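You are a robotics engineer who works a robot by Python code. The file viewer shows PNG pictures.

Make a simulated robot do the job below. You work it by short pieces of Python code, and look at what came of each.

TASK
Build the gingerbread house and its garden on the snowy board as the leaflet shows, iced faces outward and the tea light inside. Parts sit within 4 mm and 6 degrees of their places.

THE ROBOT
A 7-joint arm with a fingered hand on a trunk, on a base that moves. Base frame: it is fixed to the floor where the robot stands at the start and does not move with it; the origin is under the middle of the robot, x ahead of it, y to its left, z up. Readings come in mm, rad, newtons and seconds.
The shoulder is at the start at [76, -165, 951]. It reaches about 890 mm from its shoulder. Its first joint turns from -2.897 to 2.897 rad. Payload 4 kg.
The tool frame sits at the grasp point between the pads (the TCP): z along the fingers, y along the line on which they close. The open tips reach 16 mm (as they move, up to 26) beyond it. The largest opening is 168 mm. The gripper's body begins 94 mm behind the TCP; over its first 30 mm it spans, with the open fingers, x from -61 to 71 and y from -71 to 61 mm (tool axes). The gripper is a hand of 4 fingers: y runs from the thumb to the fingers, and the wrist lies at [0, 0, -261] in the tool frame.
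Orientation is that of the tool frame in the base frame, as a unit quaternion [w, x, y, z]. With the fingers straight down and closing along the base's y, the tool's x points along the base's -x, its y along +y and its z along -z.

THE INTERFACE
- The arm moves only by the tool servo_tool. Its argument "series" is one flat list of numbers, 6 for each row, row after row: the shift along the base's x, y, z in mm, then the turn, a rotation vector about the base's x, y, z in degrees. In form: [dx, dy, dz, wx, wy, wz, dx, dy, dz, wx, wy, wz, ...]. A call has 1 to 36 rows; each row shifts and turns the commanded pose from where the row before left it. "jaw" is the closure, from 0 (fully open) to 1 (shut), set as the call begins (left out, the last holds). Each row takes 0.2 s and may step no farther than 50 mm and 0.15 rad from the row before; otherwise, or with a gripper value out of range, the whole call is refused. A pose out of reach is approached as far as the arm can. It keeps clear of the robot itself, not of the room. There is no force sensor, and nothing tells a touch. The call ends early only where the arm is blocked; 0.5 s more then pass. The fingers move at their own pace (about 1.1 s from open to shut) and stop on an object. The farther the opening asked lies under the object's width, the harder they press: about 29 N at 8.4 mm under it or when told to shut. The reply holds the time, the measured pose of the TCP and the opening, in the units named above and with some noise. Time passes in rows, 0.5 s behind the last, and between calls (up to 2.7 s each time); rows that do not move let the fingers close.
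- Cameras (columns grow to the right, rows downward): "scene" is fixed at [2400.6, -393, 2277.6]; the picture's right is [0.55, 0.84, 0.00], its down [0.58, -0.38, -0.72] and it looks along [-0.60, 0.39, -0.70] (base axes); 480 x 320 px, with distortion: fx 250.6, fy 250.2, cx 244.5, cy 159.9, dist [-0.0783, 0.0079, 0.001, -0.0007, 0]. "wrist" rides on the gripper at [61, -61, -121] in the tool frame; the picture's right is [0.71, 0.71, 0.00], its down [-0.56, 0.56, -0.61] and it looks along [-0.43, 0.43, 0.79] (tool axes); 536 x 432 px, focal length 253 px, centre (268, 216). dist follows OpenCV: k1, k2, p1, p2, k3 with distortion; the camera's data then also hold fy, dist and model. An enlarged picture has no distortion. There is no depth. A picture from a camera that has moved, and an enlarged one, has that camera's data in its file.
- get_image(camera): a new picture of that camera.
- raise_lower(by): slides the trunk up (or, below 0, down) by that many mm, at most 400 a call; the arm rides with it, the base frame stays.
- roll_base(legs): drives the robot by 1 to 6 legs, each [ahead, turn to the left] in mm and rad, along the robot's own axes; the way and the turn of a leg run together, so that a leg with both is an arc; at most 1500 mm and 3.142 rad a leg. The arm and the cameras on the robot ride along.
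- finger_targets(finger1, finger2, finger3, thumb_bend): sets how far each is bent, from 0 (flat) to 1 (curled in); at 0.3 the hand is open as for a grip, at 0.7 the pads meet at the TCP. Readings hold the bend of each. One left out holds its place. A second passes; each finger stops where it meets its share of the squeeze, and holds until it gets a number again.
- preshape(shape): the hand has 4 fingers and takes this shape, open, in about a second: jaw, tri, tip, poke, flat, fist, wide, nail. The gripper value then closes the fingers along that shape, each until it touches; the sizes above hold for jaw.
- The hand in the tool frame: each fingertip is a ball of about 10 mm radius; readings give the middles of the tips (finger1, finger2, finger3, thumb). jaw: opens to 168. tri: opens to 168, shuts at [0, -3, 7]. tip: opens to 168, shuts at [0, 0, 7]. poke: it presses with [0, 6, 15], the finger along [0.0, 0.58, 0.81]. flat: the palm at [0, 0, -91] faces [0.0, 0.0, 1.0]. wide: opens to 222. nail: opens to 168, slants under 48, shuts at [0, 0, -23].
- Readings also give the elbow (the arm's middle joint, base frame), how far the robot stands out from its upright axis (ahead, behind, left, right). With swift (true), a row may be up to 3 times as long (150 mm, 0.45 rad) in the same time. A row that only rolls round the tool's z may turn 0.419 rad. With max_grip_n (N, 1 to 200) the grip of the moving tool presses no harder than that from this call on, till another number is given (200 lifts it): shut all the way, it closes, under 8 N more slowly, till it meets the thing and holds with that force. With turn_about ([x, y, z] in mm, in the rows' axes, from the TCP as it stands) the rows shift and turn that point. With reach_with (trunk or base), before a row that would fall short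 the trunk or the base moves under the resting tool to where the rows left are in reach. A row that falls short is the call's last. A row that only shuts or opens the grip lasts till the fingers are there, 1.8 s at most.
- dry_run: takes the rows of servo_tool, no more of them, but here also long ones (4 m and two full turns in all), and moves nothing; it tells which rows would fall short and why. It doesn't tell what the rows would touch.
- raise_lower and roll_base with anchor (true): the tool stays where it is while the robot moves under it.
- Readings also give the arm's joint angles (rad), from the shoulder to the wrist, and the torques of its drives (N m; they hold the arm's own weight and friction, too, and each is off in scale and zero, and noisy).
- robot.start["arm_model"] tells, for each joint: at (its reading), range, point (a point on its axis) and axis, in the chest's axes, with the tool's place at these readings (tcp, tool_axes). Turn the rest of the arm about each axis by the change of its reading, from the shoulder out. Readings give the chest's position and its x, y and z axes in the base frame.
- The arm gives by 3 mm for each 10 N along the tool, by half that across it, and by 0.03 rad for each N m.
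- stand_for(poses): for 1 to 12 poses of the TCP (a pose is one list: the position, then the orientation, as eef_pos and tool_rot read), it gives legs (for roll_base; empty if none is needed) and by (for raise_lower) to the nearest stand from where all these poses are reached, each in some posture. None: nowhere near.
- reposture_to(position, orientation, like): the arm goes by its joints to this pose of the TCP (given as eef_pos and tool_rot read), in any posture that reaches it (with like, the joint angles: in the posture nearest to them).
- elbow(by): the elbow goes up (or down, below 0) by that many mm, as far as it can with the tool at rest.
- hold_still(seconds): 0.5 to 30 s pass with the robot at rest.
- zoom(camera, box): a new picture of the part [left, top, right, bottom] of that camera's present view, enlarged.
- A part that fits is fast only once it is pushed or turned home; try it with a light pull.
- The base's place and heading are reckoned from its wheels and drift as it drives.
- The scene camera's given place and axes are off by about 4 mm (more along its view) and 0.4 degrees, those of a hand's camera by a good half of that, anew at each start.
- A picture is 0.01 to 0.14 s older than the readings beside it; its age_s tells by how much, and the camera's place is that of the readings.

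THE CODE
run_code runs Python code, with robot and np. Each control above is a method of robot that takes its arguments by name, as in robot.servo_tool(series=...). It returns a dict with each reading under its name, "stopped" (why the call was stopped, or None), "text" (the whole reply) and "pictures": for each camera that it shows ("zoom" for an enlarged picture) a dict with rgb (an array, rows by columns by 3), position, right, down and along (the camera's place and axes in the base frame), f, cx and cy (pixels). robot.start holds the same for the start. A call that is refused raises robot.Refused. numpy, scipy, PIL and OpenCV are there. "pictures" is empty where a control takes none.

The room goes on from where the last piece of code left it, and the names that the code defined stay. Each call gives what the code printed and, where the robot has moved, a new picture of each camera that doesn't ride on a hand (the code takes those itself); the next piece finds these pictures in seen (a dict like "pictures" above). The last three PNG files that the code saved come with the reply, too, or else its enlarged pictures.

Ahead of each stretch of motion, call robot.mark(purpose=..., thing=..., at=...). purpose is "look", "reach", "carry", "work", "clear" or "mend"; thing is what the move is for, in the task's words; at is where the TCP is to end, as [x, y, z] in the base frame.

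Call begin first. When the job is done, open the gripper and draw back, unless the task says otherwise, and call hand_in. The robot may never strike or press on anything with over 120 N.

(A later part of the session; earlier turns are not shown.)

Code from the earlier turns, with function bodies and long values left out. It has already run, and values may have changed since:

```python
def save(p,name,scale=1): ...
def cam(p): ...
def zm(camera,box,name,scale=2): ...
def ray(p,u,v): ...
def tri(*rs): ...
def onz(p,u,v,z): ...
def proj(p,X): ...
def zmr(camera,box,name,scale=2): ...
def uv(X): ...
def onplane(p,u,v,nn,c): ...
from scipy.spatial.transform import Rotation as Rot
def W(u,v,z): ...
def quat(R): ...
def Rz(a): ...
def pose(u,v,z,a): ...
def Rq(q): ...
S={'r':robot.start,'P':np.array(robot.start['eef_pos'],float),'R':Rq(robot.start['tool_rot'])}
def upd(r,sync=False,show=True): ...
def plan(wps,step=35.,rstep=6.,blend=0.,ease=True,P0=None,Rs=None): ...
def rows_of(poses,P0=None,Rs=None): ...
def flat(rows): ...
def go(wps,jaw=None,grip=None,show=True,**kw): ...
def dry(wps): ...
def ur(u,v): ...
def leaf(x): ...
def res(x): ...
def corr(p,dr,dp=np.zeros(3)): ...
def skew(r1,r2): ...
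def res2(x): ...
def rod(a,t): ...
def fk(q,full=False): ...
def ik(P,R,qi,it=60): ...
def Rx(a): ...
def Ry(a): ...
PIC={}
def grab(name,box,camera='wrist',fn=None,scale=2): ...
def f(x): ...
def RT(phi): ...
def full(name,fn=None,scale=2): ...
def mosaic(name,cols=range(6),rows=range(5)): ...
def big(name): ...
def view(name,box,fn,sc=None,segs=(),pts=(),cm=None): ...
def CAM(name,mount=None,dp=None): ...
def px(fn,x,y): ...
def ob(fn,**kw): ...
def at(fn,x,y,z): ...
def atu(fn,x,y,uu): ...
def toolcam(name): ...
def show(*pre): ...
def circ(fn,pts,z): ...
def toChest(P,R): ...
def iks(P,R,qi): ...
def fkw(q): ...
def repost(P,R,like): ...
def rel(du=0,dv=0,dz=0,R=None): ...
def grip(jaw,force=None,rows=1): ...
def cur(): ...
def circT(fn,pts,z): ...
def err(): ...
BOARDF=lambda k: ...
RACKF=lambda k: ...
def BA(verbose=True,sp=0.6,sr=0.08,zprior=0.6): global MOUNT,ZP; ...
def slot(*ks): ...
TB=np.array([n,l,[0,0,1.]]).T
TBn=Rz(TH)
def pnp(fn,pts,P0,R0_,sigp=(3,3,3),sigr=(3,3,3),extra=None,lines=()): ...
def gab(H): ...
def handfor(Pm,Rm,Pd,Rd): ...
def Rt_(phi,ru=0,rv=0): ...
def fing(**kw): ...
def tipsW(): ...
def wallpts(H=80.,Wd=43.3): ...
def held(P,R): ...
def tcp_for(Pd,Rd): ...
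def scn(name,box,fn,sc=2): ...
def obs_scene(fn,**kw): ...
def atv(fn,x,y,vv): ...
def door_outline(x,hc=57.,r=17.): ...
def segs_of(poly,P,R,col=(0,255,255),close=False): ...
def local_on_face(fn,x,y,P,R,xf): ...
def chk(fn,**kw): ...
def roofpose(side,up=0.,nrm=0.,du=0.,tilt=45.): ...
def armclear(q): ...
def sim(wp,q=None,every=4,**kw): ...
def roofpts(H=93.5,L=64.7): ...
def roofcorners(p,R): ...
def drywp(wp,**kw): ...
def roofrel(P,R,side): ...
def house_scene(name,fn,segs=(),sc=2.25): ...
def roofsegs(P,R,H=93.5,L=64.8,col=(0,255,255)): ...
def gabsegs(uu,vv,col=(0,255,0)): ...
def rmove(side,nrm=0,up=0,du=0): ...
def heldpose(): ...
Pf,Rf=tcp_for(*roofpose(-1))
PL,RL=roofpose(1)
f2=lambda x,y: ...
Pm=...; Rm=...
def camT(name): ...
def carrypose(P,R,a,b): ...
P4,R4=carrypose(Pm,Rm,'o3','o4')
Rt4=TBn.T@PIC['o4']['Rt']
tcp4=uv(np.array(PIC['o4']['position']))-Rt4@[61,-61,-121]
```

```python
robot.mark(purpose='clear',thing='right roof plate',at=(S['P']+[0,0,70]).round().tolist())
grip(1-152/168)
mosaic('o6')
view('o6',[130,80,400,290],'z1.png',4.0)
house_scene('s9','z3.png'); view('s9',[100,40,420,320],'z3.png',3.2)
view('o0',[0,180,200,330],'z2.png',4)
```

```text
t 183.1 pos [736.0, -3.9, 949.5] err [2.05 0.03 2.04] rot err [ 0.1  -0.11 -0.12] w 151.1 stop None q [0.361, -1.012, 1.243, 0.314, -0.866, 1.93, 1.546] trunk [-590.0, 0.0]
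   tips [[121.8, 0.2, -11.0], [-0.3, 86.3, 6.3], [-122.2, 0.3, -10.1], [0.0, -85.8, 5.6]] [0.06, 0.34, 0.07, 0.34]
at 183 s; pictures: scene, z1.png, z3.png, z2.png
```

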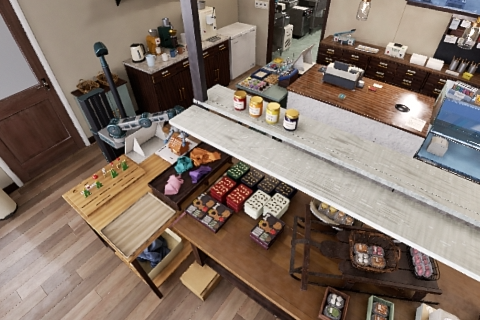

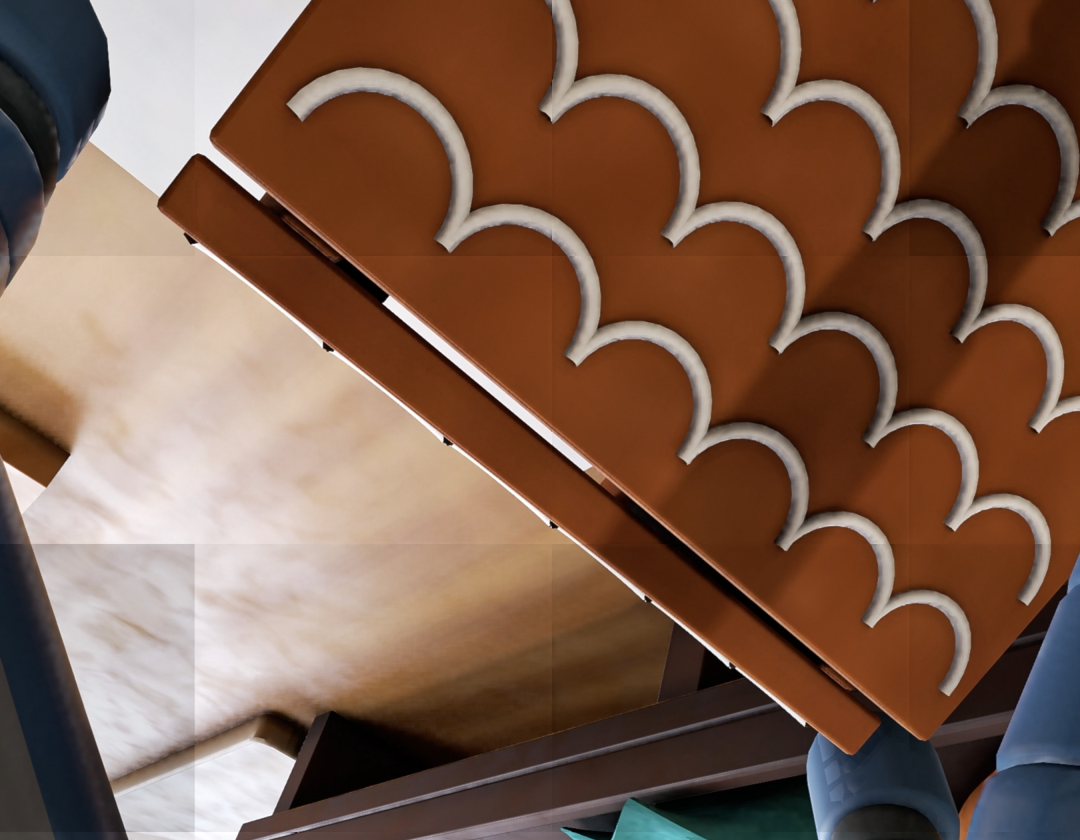

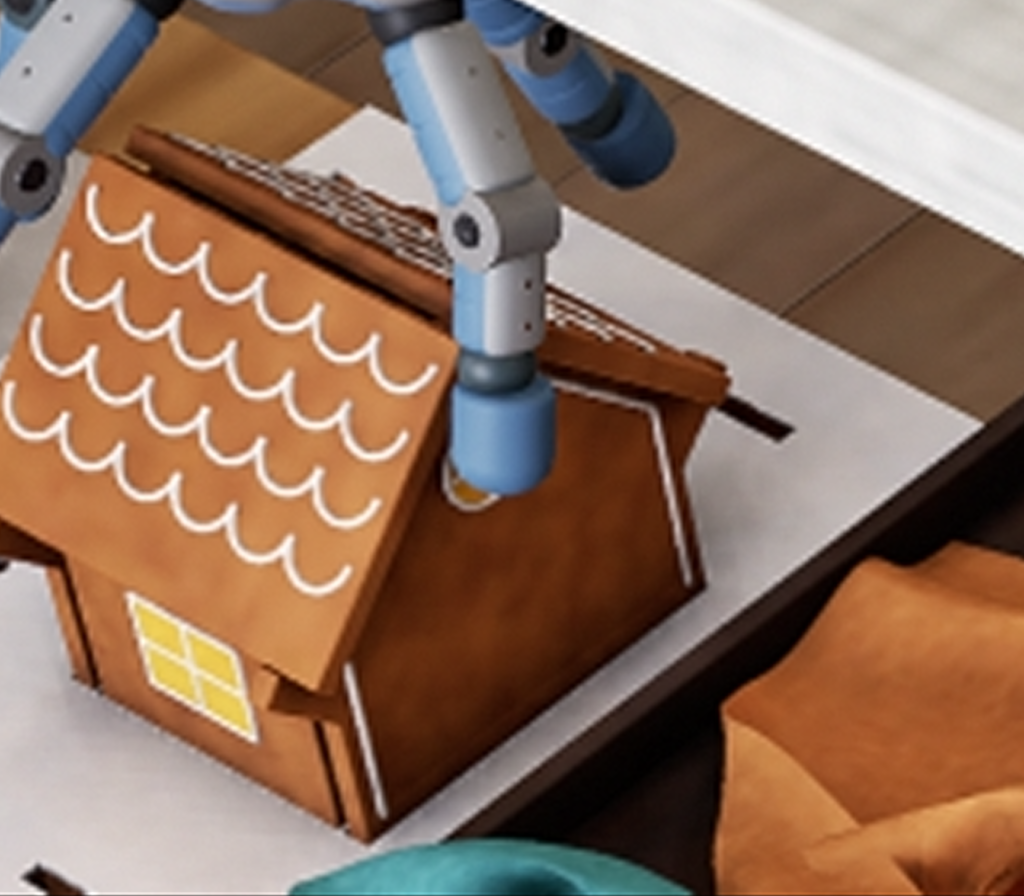

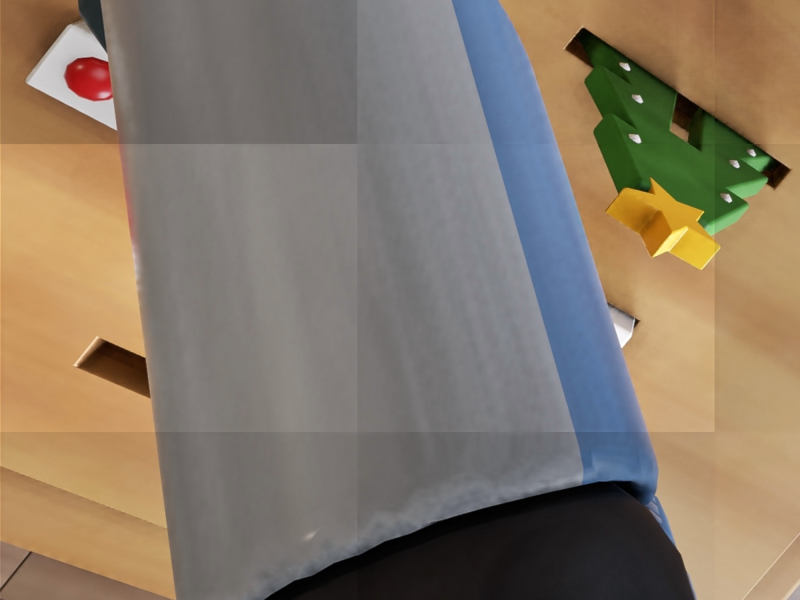

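```python
for k,(x,y) in dict(Rn=(157,207),Rf=(852,757),Ln=(211,135),Lf=(924,743)).items(): print(k,at('z1.png',x,y,958.7))
Rg=RT(-90.8)
Pr=W(410.3,-976.5,847)
wp=[(S['P']+[0,0,75],S['R'],25),(W(675,-400,1035),Rt_(-90,ru=-10,rv=-5)),(W(630,-660,1015),Rt_(-90,rv=-5)),(W(470,-920,975),Rg),(Pr+[0,0,90],Rg),(Pr+[0,0,42],Rg,25)]
sim(wp,every=3,blend=1.0); drywp(wp,blend=1.0)
print(Rot.from_matrix(S['R']@RT(-90).T).as_rotvec(degrees=True)@TBn)
```

```text
Rn [ 616.28 -258.14  958.7 ]
Rf [ 745.79 -258.72  958.7 ]
Ln [ 616.57 -244.66  958.7 ]
Lf [ 746.12 -245.86  958.7 ]
0 [ 682.62 -269.35  953.04] [ 0.35 -1.    1.23  0.32 -0.86  1.93  1.53] 0.0 leaflet 74
3 [ 682.22 -276.   1009.21] [ 0.33 -0.98  1.07  0.42 -0.76  1.96  1.42] 0.0 leaflet 99
6 [ 677.27 -358.03 1030.95] [ 0.75 -1.28  0.97  0.51 -0.95  1.85  1.49] 0.0 leaflet 126
9 [ 664.59 -458.7  1030.47] [ 1.16 -1.48  0.95  0.52 -1.2   1.74  1.53] 0.0 leaflet 150
12 [ 647.25 -558.91 1022.76] [ 1.44 -1.52  0.96  0.51 -1.4   1.65  1.48] 0.0 leaflet 176
15 [ 625.76 -657.48 1014.41] [ 1.64 -1.46  0.99  0.5  -1.47  1.57  1.3 ] 0.0 leaflet 185
18 [ 577.15 -745.33 1001.83] [ 1.86 -1.48  1.01  0.51 -1.47  1.55  1.1 ] 0.0 leaflet 211
21 [ 524.15 -831.45  988.58] [ 1.98 -1.4   1.03  0.51 -1.47  1.55  0.9 ] 0.0 leaflet 271
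24 [ 469.61 -915.14  972.13] [ 2.02 -1.23  1.08  0.49 -1.47  1.57  0.7 ] 0.0 leaflet 336
27 [ 415.55 -971.08  928.2 ] [ 2.12 -1.18  1.25  0.32 -1.47  1.57  0.55] 0.0 leaflet 360
30 [ 410.16 -976.18  889.  ] [ 2.15 -1.2   1.4   0.17 -1.47  1.57  0.54] 0.0 leaflet 360
end [ 410.16 -976.18  889.  ] [ 2.15 -1.2   1.4   0.17 -1.47  1.57  0.54] 0.0 360
31 rows
every row is in reach
[-20.09   0.22  -0.97]
at 183 s; pictures: scene
```

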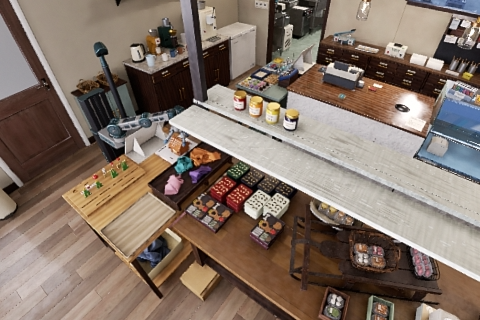

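```python
for j_ in robot.start['arm_model']['joints'] if 'joints' in robot.start['arm_model'] else robot.start['arm_model'].items(): print(j_)
r=S['r']; print([k for k in r.keys()]); print(uv(np.array(r['elbow'])))
scn('s10',[70,85,220,185],'z1.png',2.2)
```

```text
('at', [1.47184, -0.52185, -0.09913, 1.66993, -0.44104, 1.57062, -2.07991])
('range', [[-2.86234, 2.86234], [-2.35619, 2.35619], [-1.46608, 2.05949], [0.03491, 2.56563], [-1.46608, 1.46608], [-2.00713, 2.00713], [-3.00197, 3.00197]])
('point', [[60.0, 0.1, -159.7], [76.4, -165.1, -79.7], [76.4, -165.1, 0.1], [82.1, -173.1, 264.6], [205.2, -345.1, 300.6], [270.6, -381.6, 300.6], [270.6, -381.6, 230.6]])
('axis', [[0.0, -0.0001, -1.0], [0.0, -0.0001, -1.0], [0.8134, 0.5816, -0.0001], [0.8134, 0.5816, -0.0001], [-0.0001, 0.0, -1.0], [0.4873, 0.8732, 0.0], [0.0, -0.0001, -1.0]])
('slides', [False, False, False, False, False, False, False])
('tcp', [270.6, -381.7, 39.8])
('tool_axes', [[-1.0, -0.0001, 0.0], [-0.0001, 1.0, -0.0001], [0.0, -0.0001, -1.0]])
['stopped', 'text', 'time', 'eef_pos', 'tool_rot', 'gripper_width', 'shape', 'bend', 'fingertips', 'joint angles', 'joint torques', 'elbow', "joints allow a turn about the tool's z of", 'trunk travel left (down, up)', 'robot x, y, heading', 'stands out', 'chest position', 'chest axes', 'pictures']
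[ 513.35 -383.56 1152.8 ]
at 183 s; pictures: z1.png
```

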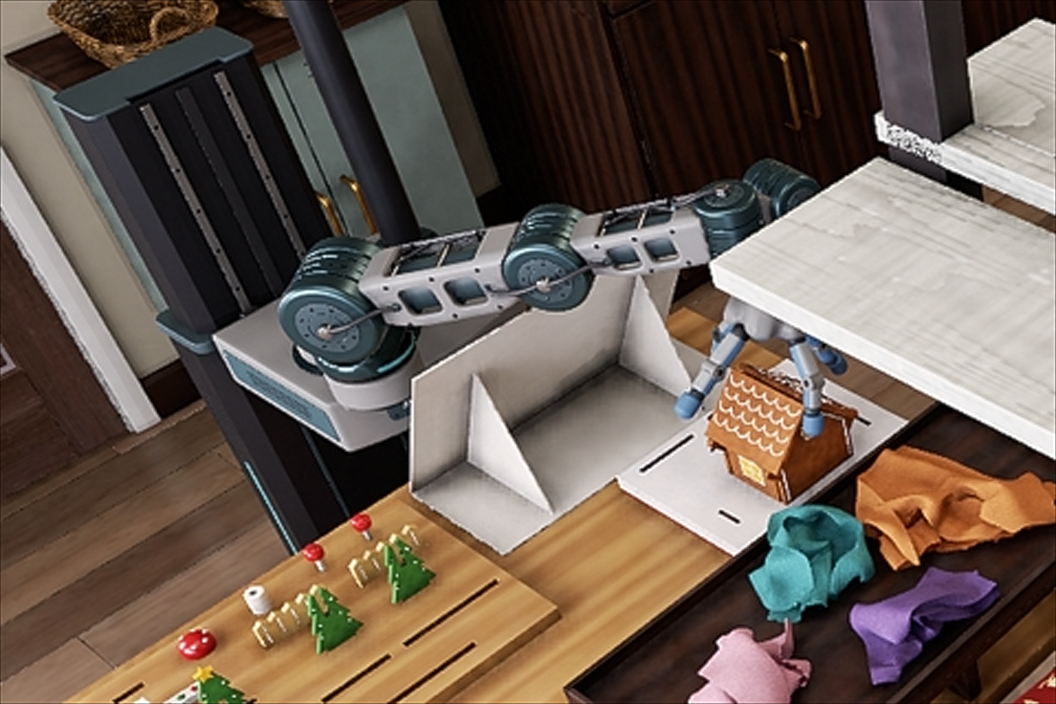

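```python
r=drywp(wp,blend=1.0); print(r.keys()); print(r['text'][:600])
poses=plan(wp,blend=1.0)
def run(poses,**a):
    r=robot.servo_tool(series=flat(rows_of(poses)),**a); S['P'],S['R']=poses[-1]; upd(r)
    if r['stopped']: print(r['text']); upd(r,sync=True,show=False)
    return r
robot.mark(purpose='reach',thing='ridge piece',at=Pr.round().tolist())
go(wp,blend=1.0)
print(cur(),uv(np.array(S['r']['elbow'])))
mosaic('r0'); view('r0',[0,0,536,360],'z1.png',2.0)
```

```text
31 rows
every row is in reach
dict_keys(['stopped', 'text', 'every row is in reach', 'fingertips at the last pose, as now bent (base frame)', 'pictures'])
every row is in reach
fingertips at the last pose, as now bent (base frame): [[693.0, -648.0, 902.0], [816.0, -732.0, 885.0], [778.0, -876.0, 901.0], [655.0, -792.0, 885.0]]
t 189.7 pos [735.5, -760.4, 890.2] err [-0.39  1.17  1.2 ] rot err [ 0.19 -0.13 -0.32] w 150.5 stop None q [2.248, -1.312, 1.407, 0.168, -1.222, 1.566, 0.314] trunk [-590.0, 0.0]
[ 410.22 -974.94  890.2 ] [ 210.89 -833.38 1117.1 ]
at 190 s; pictures: scene, z1.png
```

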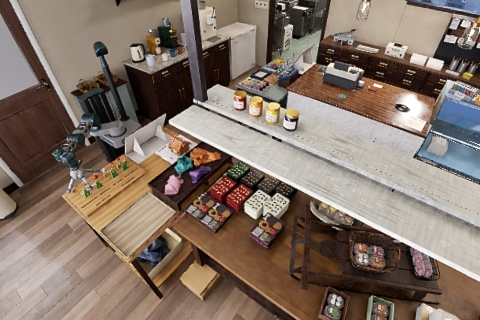

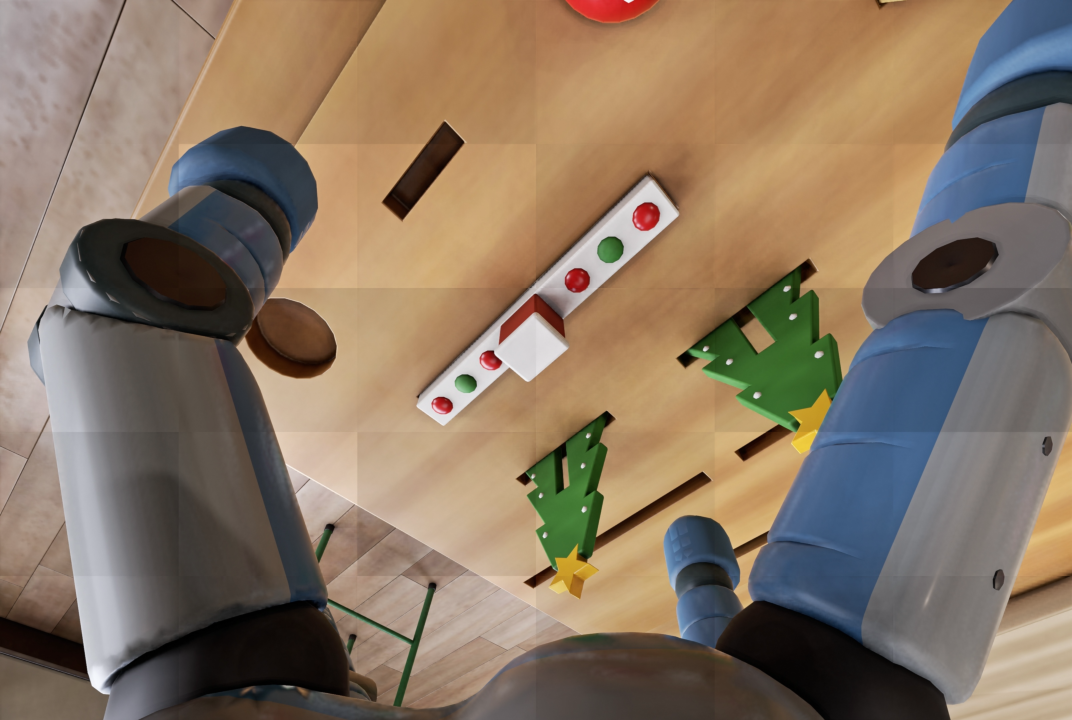

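```python
view('r0',[195,75,355,225],'z2.png',6.5)
view('r0',[245,115,435,310],'z3.png',5)
view('r0',[270,0,536,60],'z4.png',4)
```

```text
at 190 s; pictures: z2.png, z3.png, z4.png
```

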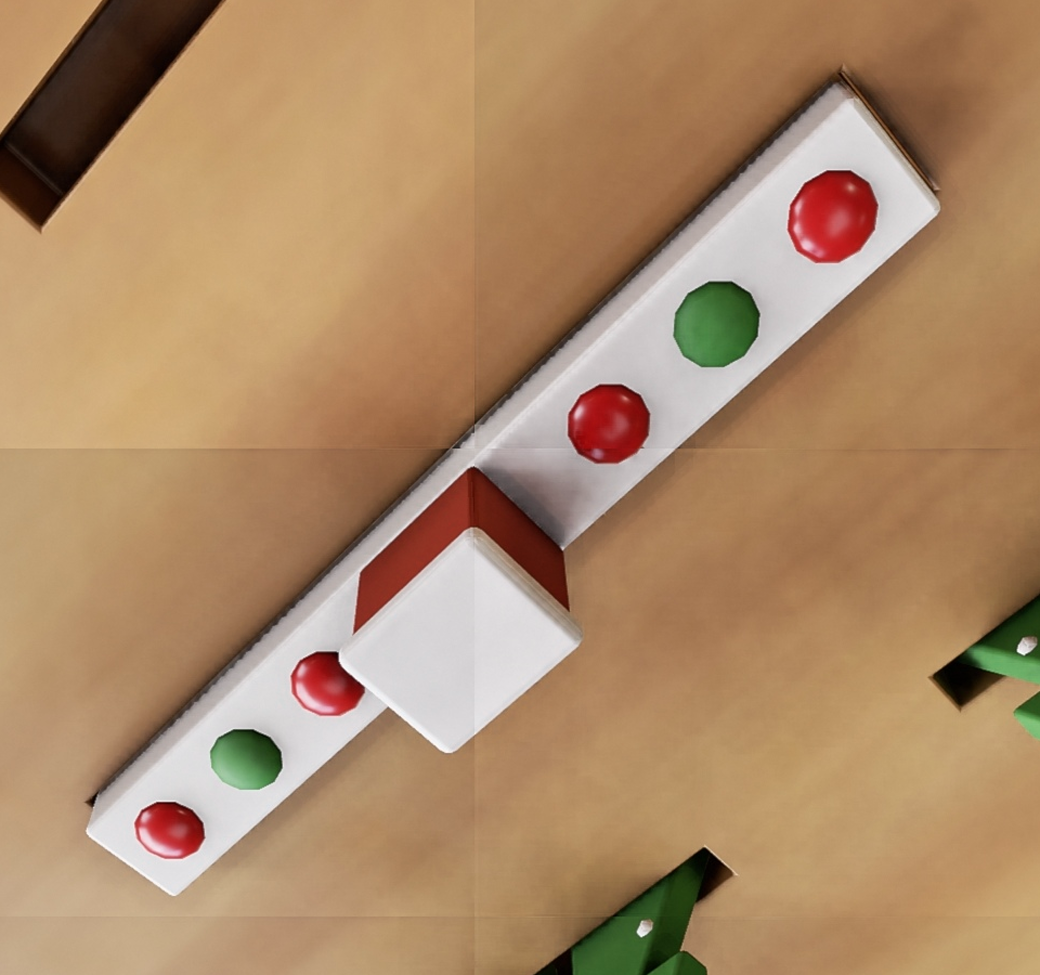

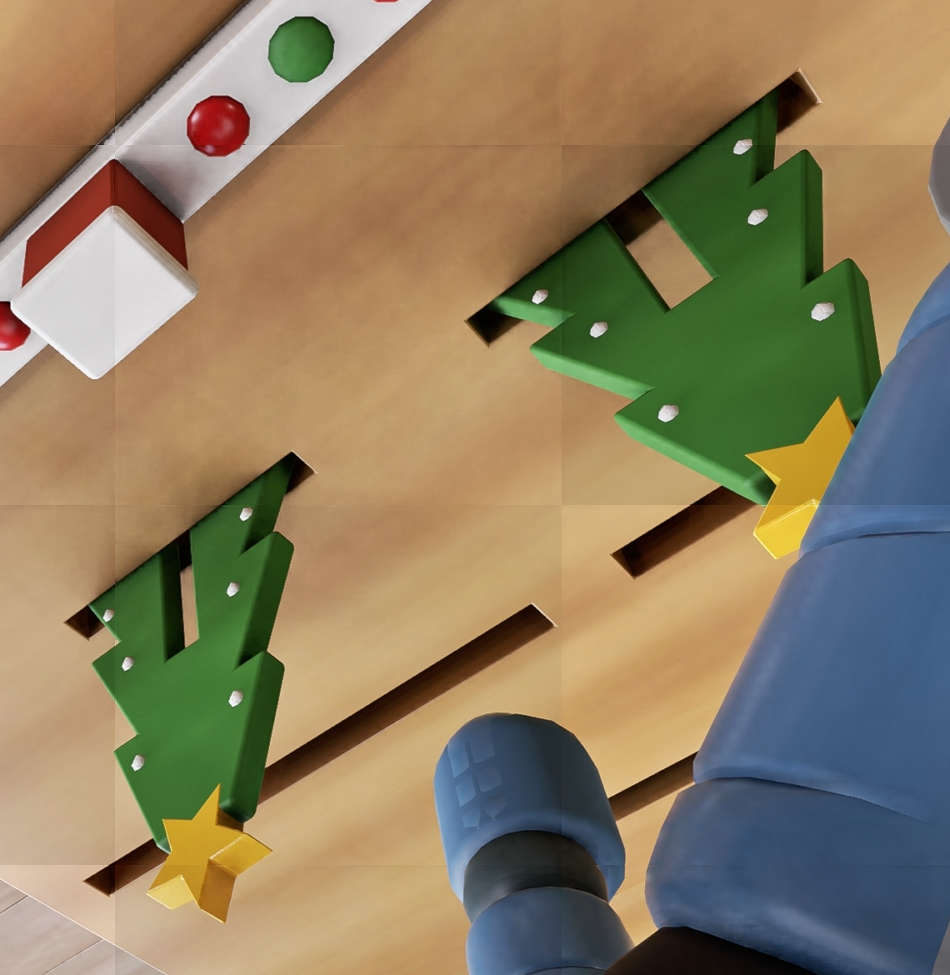

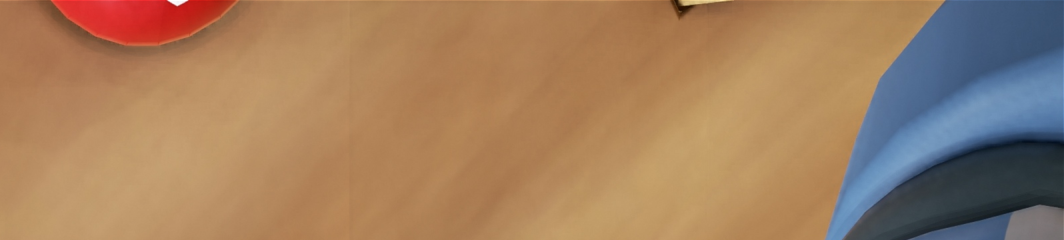

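```python
print('slot',[at('z2.png',*p,820.4) for p in [(844,66),(940,189),(85,802)]])
for z_ in (824,826,828):
    Q=np.array([at('z2.png',*p,z_) for p in [(851,99),(941,209),(86,833),(175,897)]]); print(z_,'bar',Q.mean(0),Q[:,:2].round(1).tolist())
    Q=np.array([at('z2.png',*p,z_) for p in [(473,466),(564,549),(359,573)]]); print('   chim base',Q[:,:2].round(1).tolist())
for z_ in (844,846,848,850):
    Q=np.array([at('z2.png',*p,z_) for p in [(474,537),(580,642),(449,755),(341,659)]]); print(z_,'cap',Q.mean(0),Q[:,:2].round(1).tolist())
print('tt2 slot',[at('z3.png',*p,820.4) for p in [(465,321),(489,346),(821,102),(800,68)]])
print('tt1 slot',[at('z3.png',*p,820.4) for p in [(64,622),(87,639),(317,473),(293,451)]])
print('fence slot corner',at('z4.png',680,20,820.4))
c_=uv(np.array(PIC['r0']['position']))-TBn.T@PIC['r0']['Rt']@[61,-61,-121]; print('tcp by cam',c_,uv(S['P']))
```

```text
slot [array([ 399.61, -909.38,  820.4 ]), array([ 416.79, -909.62,  820.4 ]), array([  397.22, -1040.18,   820.4 ])]
824 bar [ 408.33 -976.41  824.  ] [[401.6, -910.8], [417.2, -910.8], [399.4, -1041.9], [415.1, -1042.1]]
   chim base [[401.0, -966.7], [416.4, -966.6], [400.5, -986.4]]
826 bar [ 407.68 -975.72  826.  ] [[401.0, -910.9], [416.5, -910.8], [398.9, -1040.5], [414.4, -1040.7]]
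   chim base [[400.5, -966.1], [415.7, -966.0], [399.9, -985.6]]
828 bar [ 407.02 -975.03  828.  ] [[400.4, -910.9], [415.7, -910.8], [398.3, -1039.1], [413.6, -1039.4]]
   chim base [[399.9, -965.5], [415.0, -965.4], [399.4, -984.8]]
844 cap [ 409.55 -977.61  844.  ] [[401.0, -966.5], [418.5, -967.4], [418.2, -988.6], [400.4, -987.9]]
846 cap [ 408.8  -976.82  846.  ] [[400.3, -965.9], [417.7, -966.7], [417.4, -987.7], [399.8, -987.0]]
848 cap [ 408.05 -976.03  848.  ] [[399.7, -965.2], [416.8, -966.0], [416.5, -986.8], [399.2, -986.1]]
850 cap [ 407.31 -975.25  850.  ] [[399.0, -964.6], [416.0, -965.4], [415.7, -985.9], [398.5, -985.1]]
tt2 slot [array([ 465.57, -946.78,  820.4 ]), array([ 472.62, -946.84,  820.4 ]), array([ 473.64, -886.  ,  820.4 ]), array([ 466.47, -885.71,  820.4 ])]
tt1 slot [array([  463.75, -1046.09,   820.4 ]), array([  470.45, -1046.31,   820.4 ]), array([ 472.07, -985.4 ,  820.4 ]), array([ 465.02, -985.2 ,  820.4 ])]
fence slot corner [ 414.24 -836.78  820.4 ]
tcp by cam [ 409.1  -976.57  888.46] [ 410.16 -976.18  889.  ]
at 190 s; pictures: none, as the robot has not moved
```

```python
Rg=RT(-91.0); Pr=W(408.0,-975.2,846.0)
robot.mark(purpose='reach',thing='ridge piece',at=Pr.round().tolist())
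go([(Pr+[0,0,28],Rg,6),(Pr,Rg,12)],jaw=1-36/168,grip=12)
print(cur(),tipsW())
mosaic('r1'); T_=tipsW()
view('r1',[150,60,420,330],'z1.png',3.6,pts=[TB@T_[1],TB@T_[3],TB@(T_[1]+T_[3])/2])
```

```text
t 192.2 pos [733.6, -760.6, 850.1] err [0.32 0.59 4.1 ] rot err [ 0.52  0.34 -0.03] w 37.6 stop None q [2.147, -1.19, 1.553, 0.028, -1.445, 1.566, 0.517] trunk [-590.0, 0.0]
[ 408.38 -974.44  850.1 ] [[  411.3   -851.73   863.99]
 [  434.76  -974.56   845.04]
 [  406.4  -1097.73   861.11]
 [  383.58  -973.73   843.86]]
at 192 s; pictures: scene, z1.png
```

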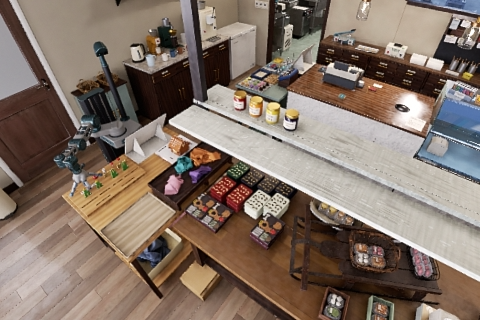

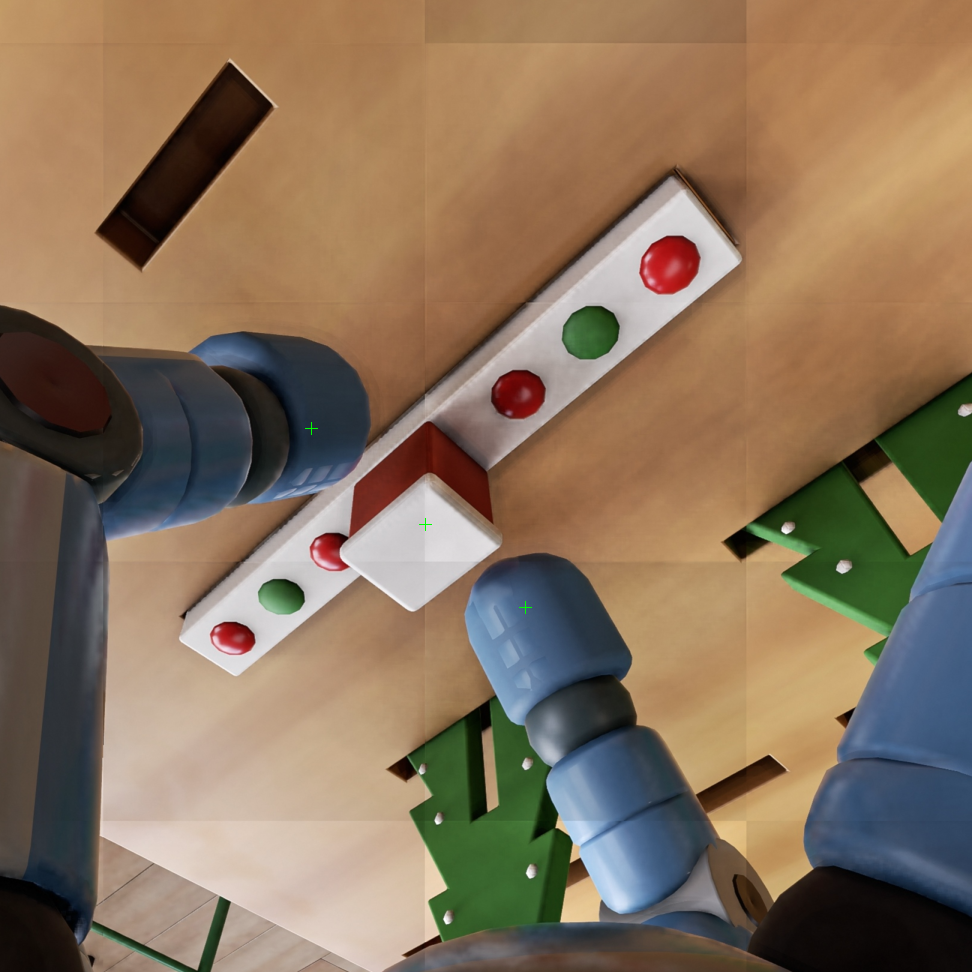

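```python
r=robot.raise_lower(by=-5); print(r['text'][:300]); S['P']=S['P']-[0,0,5]; upd(r)
print(cur(),tipsW())
mosaic('r2'); T_=tipsW()
view('r2',[150,60,420,330],'z1.png',3.6,pts=[TB@T_[1],TB@T_[3],TB@(T_[1]+T_[3])/2])
c_=uv(np.array(PIC['r2']['position']))-TBn.T@PIC['r2']['Rt']@[61,-61,-121]; print('tcp by cam',c_,uv(S['P']))
```

```text
time: 192.9
eef_pos: [733.0, -761.5, 844.1]
tool_rot: [-0.005, 0.572, 0.82, 0.002]
gripper_width: 36.0
shape: tip
bend: [0.04, 0.61, 0.04, 0.61]
fingertips: [[124.8, 0.9, -12.5], [0.4, 27.4, 7.0], [-123.0, 0.4, -13.2], [-0.5, -26.8, 5.9]]
joint angles: [2.143, -1.185, 1.55, 0.031, -1.454, 1.566, 0.5
t 192.9 pos [733.0, -761.5, 844.1] err [-0.28 -0.31  3.1 ] rot err [ 0.52  0.34 -0.03] w 36.0 stop None q [2.143, -1.185, 1.55, 0.031, -1.454, 1.566, 0.525] trunk [-585.0, 5.0]
[ 407.49 -975.06  844.1 ] [[  410.65  -850.46   857.91]
 [  434.88  -975.08   837.04]
 [  405.73 -1098.16   856.01]
 [  380.68  -975.02   838.26]]
tcp by cam [ 408.32 -975.17  842.92] [ 407.86 -974.88  841.  ]
at 193 s; pictures: scene, z1.png
```

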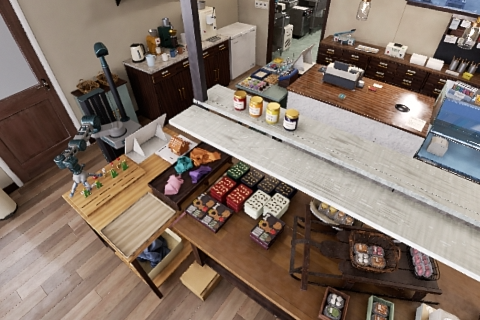

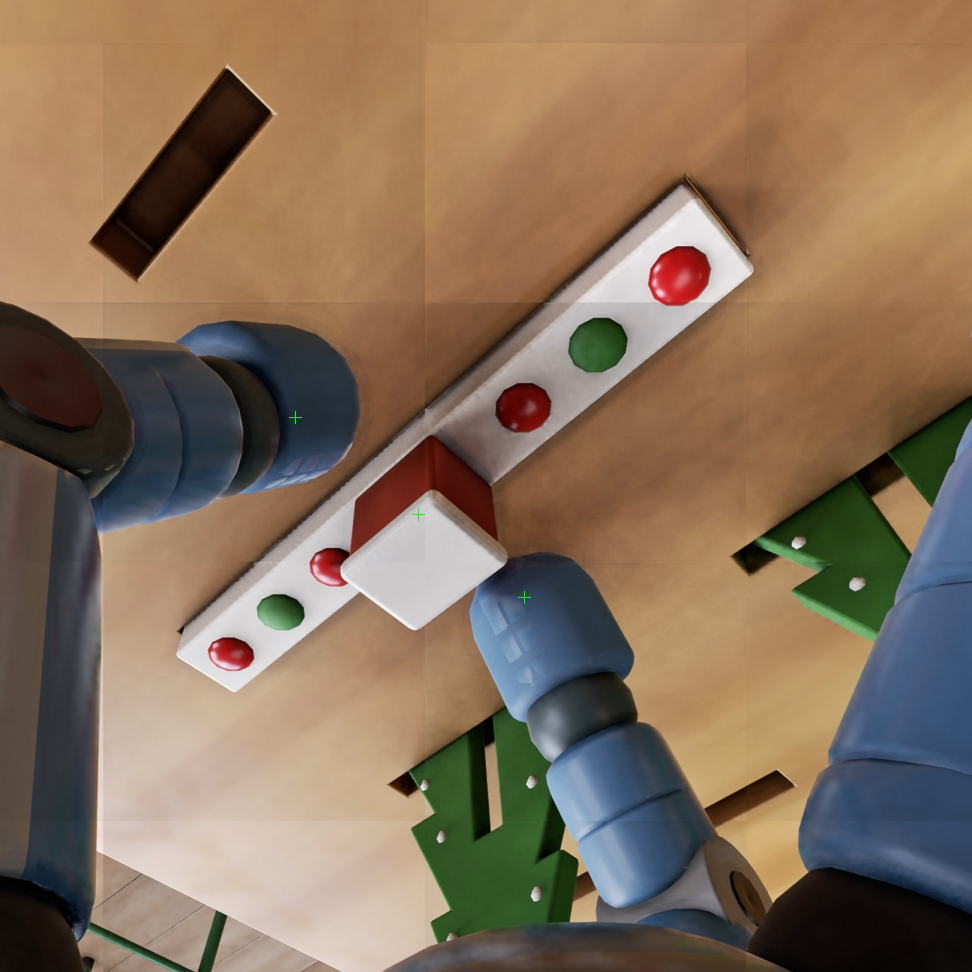

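```python
grip(1.0,14)
mosaic('r3')
view('r3',[185,95,375,265],'z1.png',5.5)
```

```text
t 194.7 pos [733.8, -761.7, 843.6] err [ 0.52 -0.51  2.6 ] rot err [ 0.52  0.34 -0.03] w 13.6 stop None q [2.143, -1.185, 1.552, 0.03, -1.454, 1.566, 0.525] trunk [-585.0, 5.0]
   tips [[113.6, -0.1, -5.4], [-0.2, 13.0, 6.0], [-114.3, 0.3, -3.6], [-0.1, -15.8, 5.8]] [0.13, 0.68, 0.14, 0.66]
at 195 s; pictures: scene, z1.png
```

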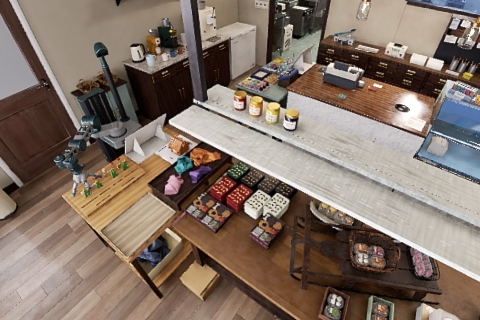

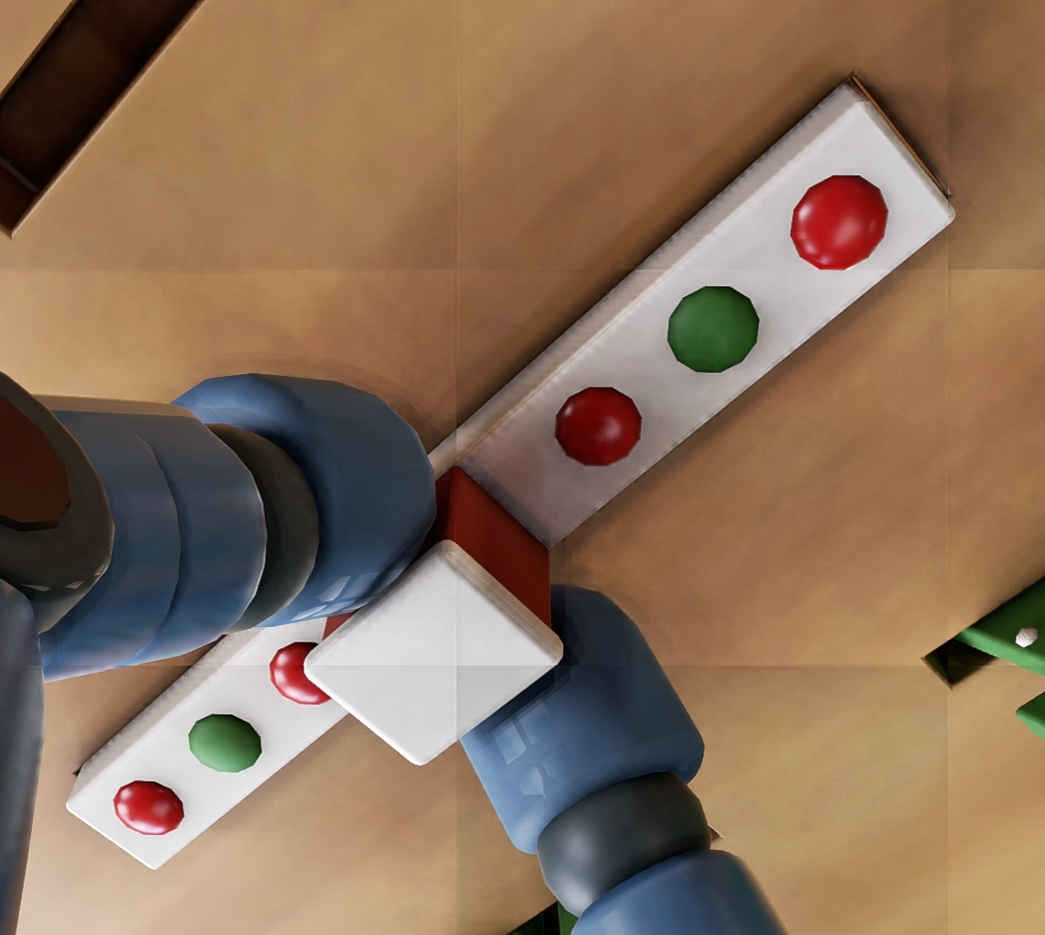

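```python
RIDGE=[(7.7,64.5,0),(-7.7,64.5,0),(-7.7,-64.5,0),(7.7,-64.5,0)]
CAP=[(8.6,10.5,22),(-8.6,10.5,22),(-8.6,-10.5,22),(8.6,-10.5,22)]
Pm,Rm=pnp('z1.png',[((7.7,64.5,0),(957,214)),((-7.7,64.5,0),(864,105)),((-7.7,-64.5,0),(65,807)),((7.7,-64.5,0),(155,871)),((-7.7,10,0),(458,466)),((7.7,10,0),(549,549)),((-8.6,10.5,22),(449,548)),((8.6,10.5,22),(563,657)),((8.6,-10.5,22),(420,768)),((-8.6,-10.5,22),(303,667))],np.array([407.2,-975.2,827.5]),Rz(-1.0),sigp=(2,2,1.5),sigr=(2,5,2))
held(Pm,Rm)
Rd=Rz(90-0.5); Pd=np.array([681.2,-252.3,982.])
Ph,Rh=tcp_for(Pd,Rd); print(uv(Ph),Rot.from_matrix(Rh@RT(0).T).as_rotvec(degrees=True)@TBn)
wp=[(S['P']+[0,0,22],S['R'],9),(S['P']+[0,0,115],S['R'],32),(W(540,-800,1005),Rt_(-70)),(W(660,-560,1030),Rt_(-35)),(Ph+W(-2,-25,35),Rh),(Ph,Rh,15)]
sim(wp,every=3,blend=1.0); r=drywp(wp,blend=1.0)
```

```text
pose [ 407.89 -975.69  829.27] rot [-0.21 -4.45 -0.13] res [-0.14  1.22  0.06 -0.28 -0.02  0.15 -0.09  0.04  0.09 -0.9   0.48 -0.   -0.68  0.23  0.   -0.18  0.09 -0.56  0.12  0.44]
in tool [ 0.02 -0.38 14.33]
[ 681.19 -250.69  996.25] [-4.59  0.75 -0.42]
0 [ 407.86 -974.88  843.12] [ 2.52 -1.73  1.55  0.03 -0.01  1.56 -0.76] 0.0 leaflet 327
3 [ 407.86 -974.88  877.58] [ 2.52 -1.72  1.49  0.04  0.    1.62 -0.77] 0.0 leaflet 328
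6 [ 419.7  -959.17  954.6 ] [ 2.47 -1.71  1.34  0.04  0.    1.76 -0.76] 0.0 leaflet 324
9 [ 477.59 -882.33  981.89] [ 2.43 -1.86  1.29  0.03  0.    1.81 -0.74] 0.0 leaflet 277
12 [ 537.55 -799.25 1003.31] [ 2.29 -1.92  1.25  0.05  0.    1.85 -0.71] 0.0 leaflet 227
15 [ 586.07 -707.23 1014.64] [ 2.11 -1.96  1.22  0.06  0.    1.86 -0.73] 0.0 leaflet 181
18 [ 632.79 -613.8  1024.37] [ 1.82 -1.88  1.18  0.1  -0.    1.86 -0.75] 0.0 leaflet 146
21 [ 662.8  -515.62 1030.19] [ 1.51 -1.77  1.15  0.14 -0.03  1.86 -0.75] 0.0 leaflet 122
24 [ 669.95 -410.95 1030.66] [ 1.2  -1.66  1.14  0.16 -0.1   1.88 -0.71] 0.0 leaflet 113
27 [ 677.02 -307.55 1030.52] [ 0.8  -1.42  1.13  0.18 -0.16  1.89 -0.71] 0.0 leaflet 102
30 [ 680.61 -257.88 1006.31] [ 0.62 -1.31  1.17  0.18 -0.19  1.85 -0.68] 0.0 leaflet 89
end [ 681.19 -250.69  996.25] [ 0.61 -1.3   1.2   0.18 -0.2   1.84 -0.67] 0.0 85
33 rows
every row is in reach
at 195 s; pictures: scene
```

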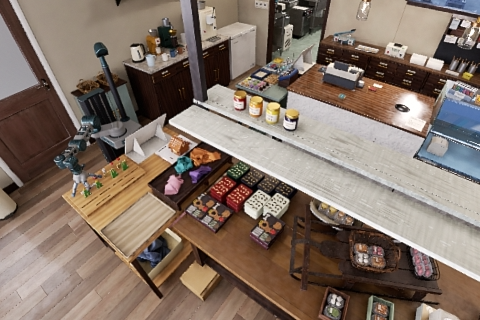

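```python
robot.mark(purpose='carry',thing='ridge piece',at=(Ph-[0,0,12]).round().tolist())
go(wp,blend=1.0)
print(cur(),uv(np.array(S['r']['elbow'])),armclear(np.array(S['r']['joint angles'])))
mosaic('r4'); P_,R_=carrypose(Pm,Rm,'r3','r4'); print(P_)
PR,RR=roofpose(-1)
view('r4',[150,60,420,330],'z1.png',3.8,segs=segs_of(RIDGE,P_,R_,close=True)+segs_of(CAP,P_,R_,close=True))
house_scene('s9','z3.png'); view('s9',[100,0,420,260],'z3.png',3.2)
```

```text
t 201.8 pos [725.8, 14.0, 1000.6] err [-0.06  1.05  4.35] rot err [-0.35  0.38 -0.3 ] w 13.6 stop None q [0.401, -0.986, 0.927, 0.654, -0.803, 1.649, -0.157] trunk [-585.0, 5.0]
[ 681.51 -249.69 1000.6 ] [ 500.74 -423.49 1224.7 ] 112.24743239675601
[ 681.76 -251.14  985.37]
at 202 s; pictures: scene, z1.png, z3.png
```

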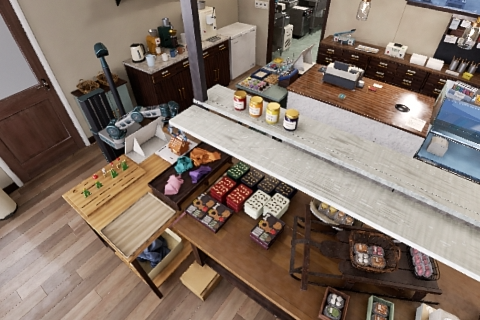

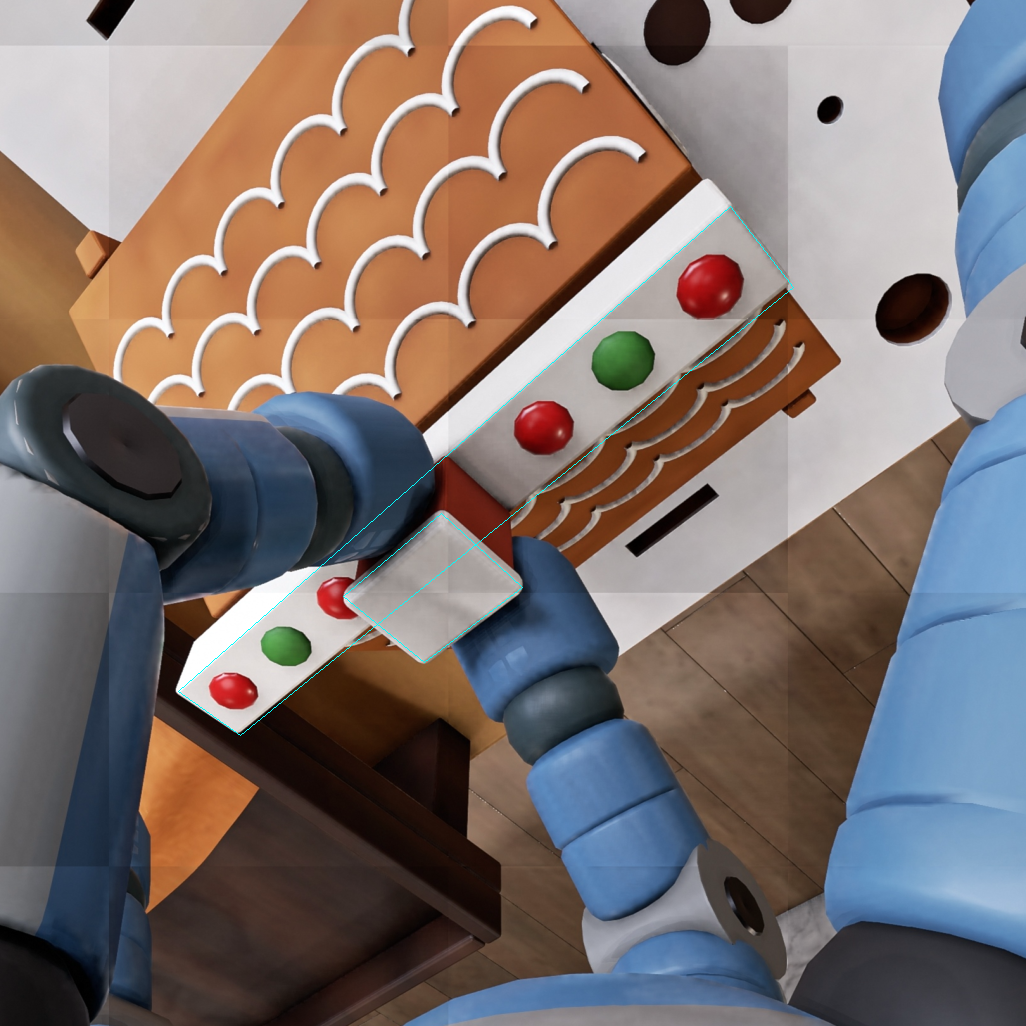

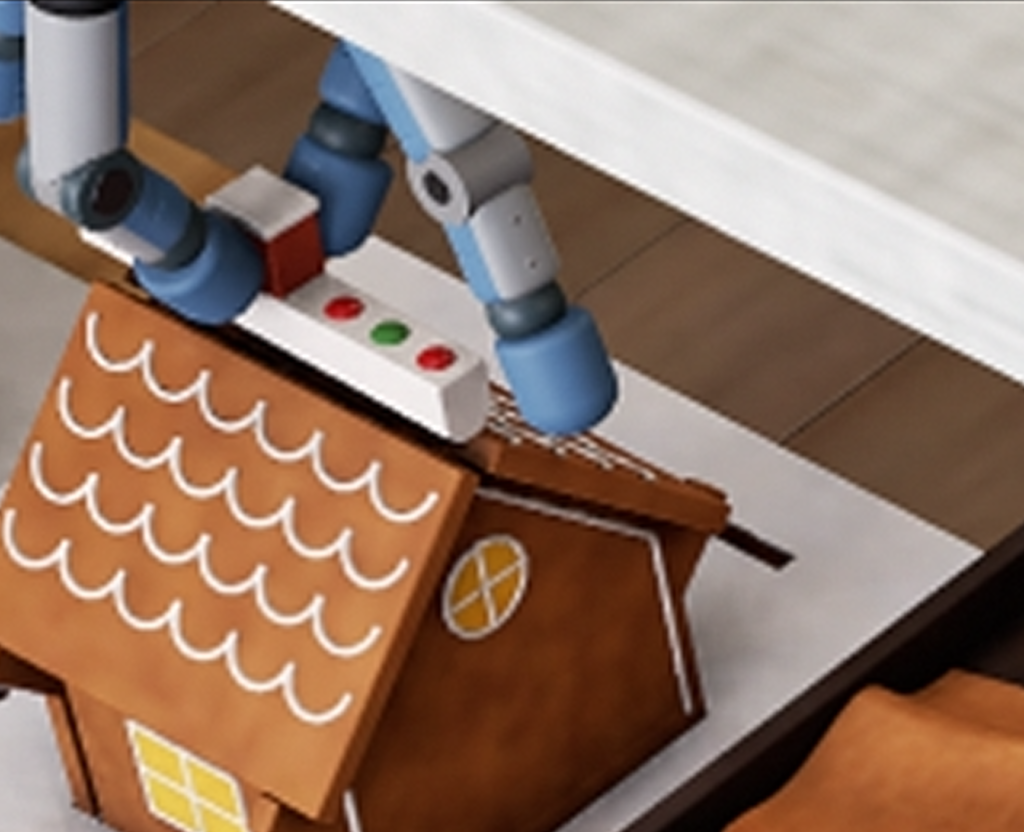

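```python
sg=segs_of(RIDGE,P_,R_,close=True)+roofsegs(PR,RR,col=(255,0,255))+roofsegs(PL,RL,col=(255,0,255))
view('r4',[305,80,385,160],'z1.png',12,segs=sg)
view('r4',[185,195,255,265],'z2.png',12,segs=sg)
V=[(7.7,-64.5,0),(7.7,-64.5,-11),(0,-64.5,-18.7),(-7.7,-64.5,-11),(-7.7,-64.5,0)]
view('s9',[200,85,290,165],'z3.png',11,segs=segs_of(V,P_,R_,close=True)+roofsegs(PR,RR,col=(255,0,255))+roofsegs(PL,RL,col=(255,0,255)))
print(Rot.from_matrix(R_@Rd.T).as_rotvec(degrees=True))
```

```text
[-0.26  0.62 -0.37]
at 202 s; pictures: z1.png, z2.png, z3.png
```

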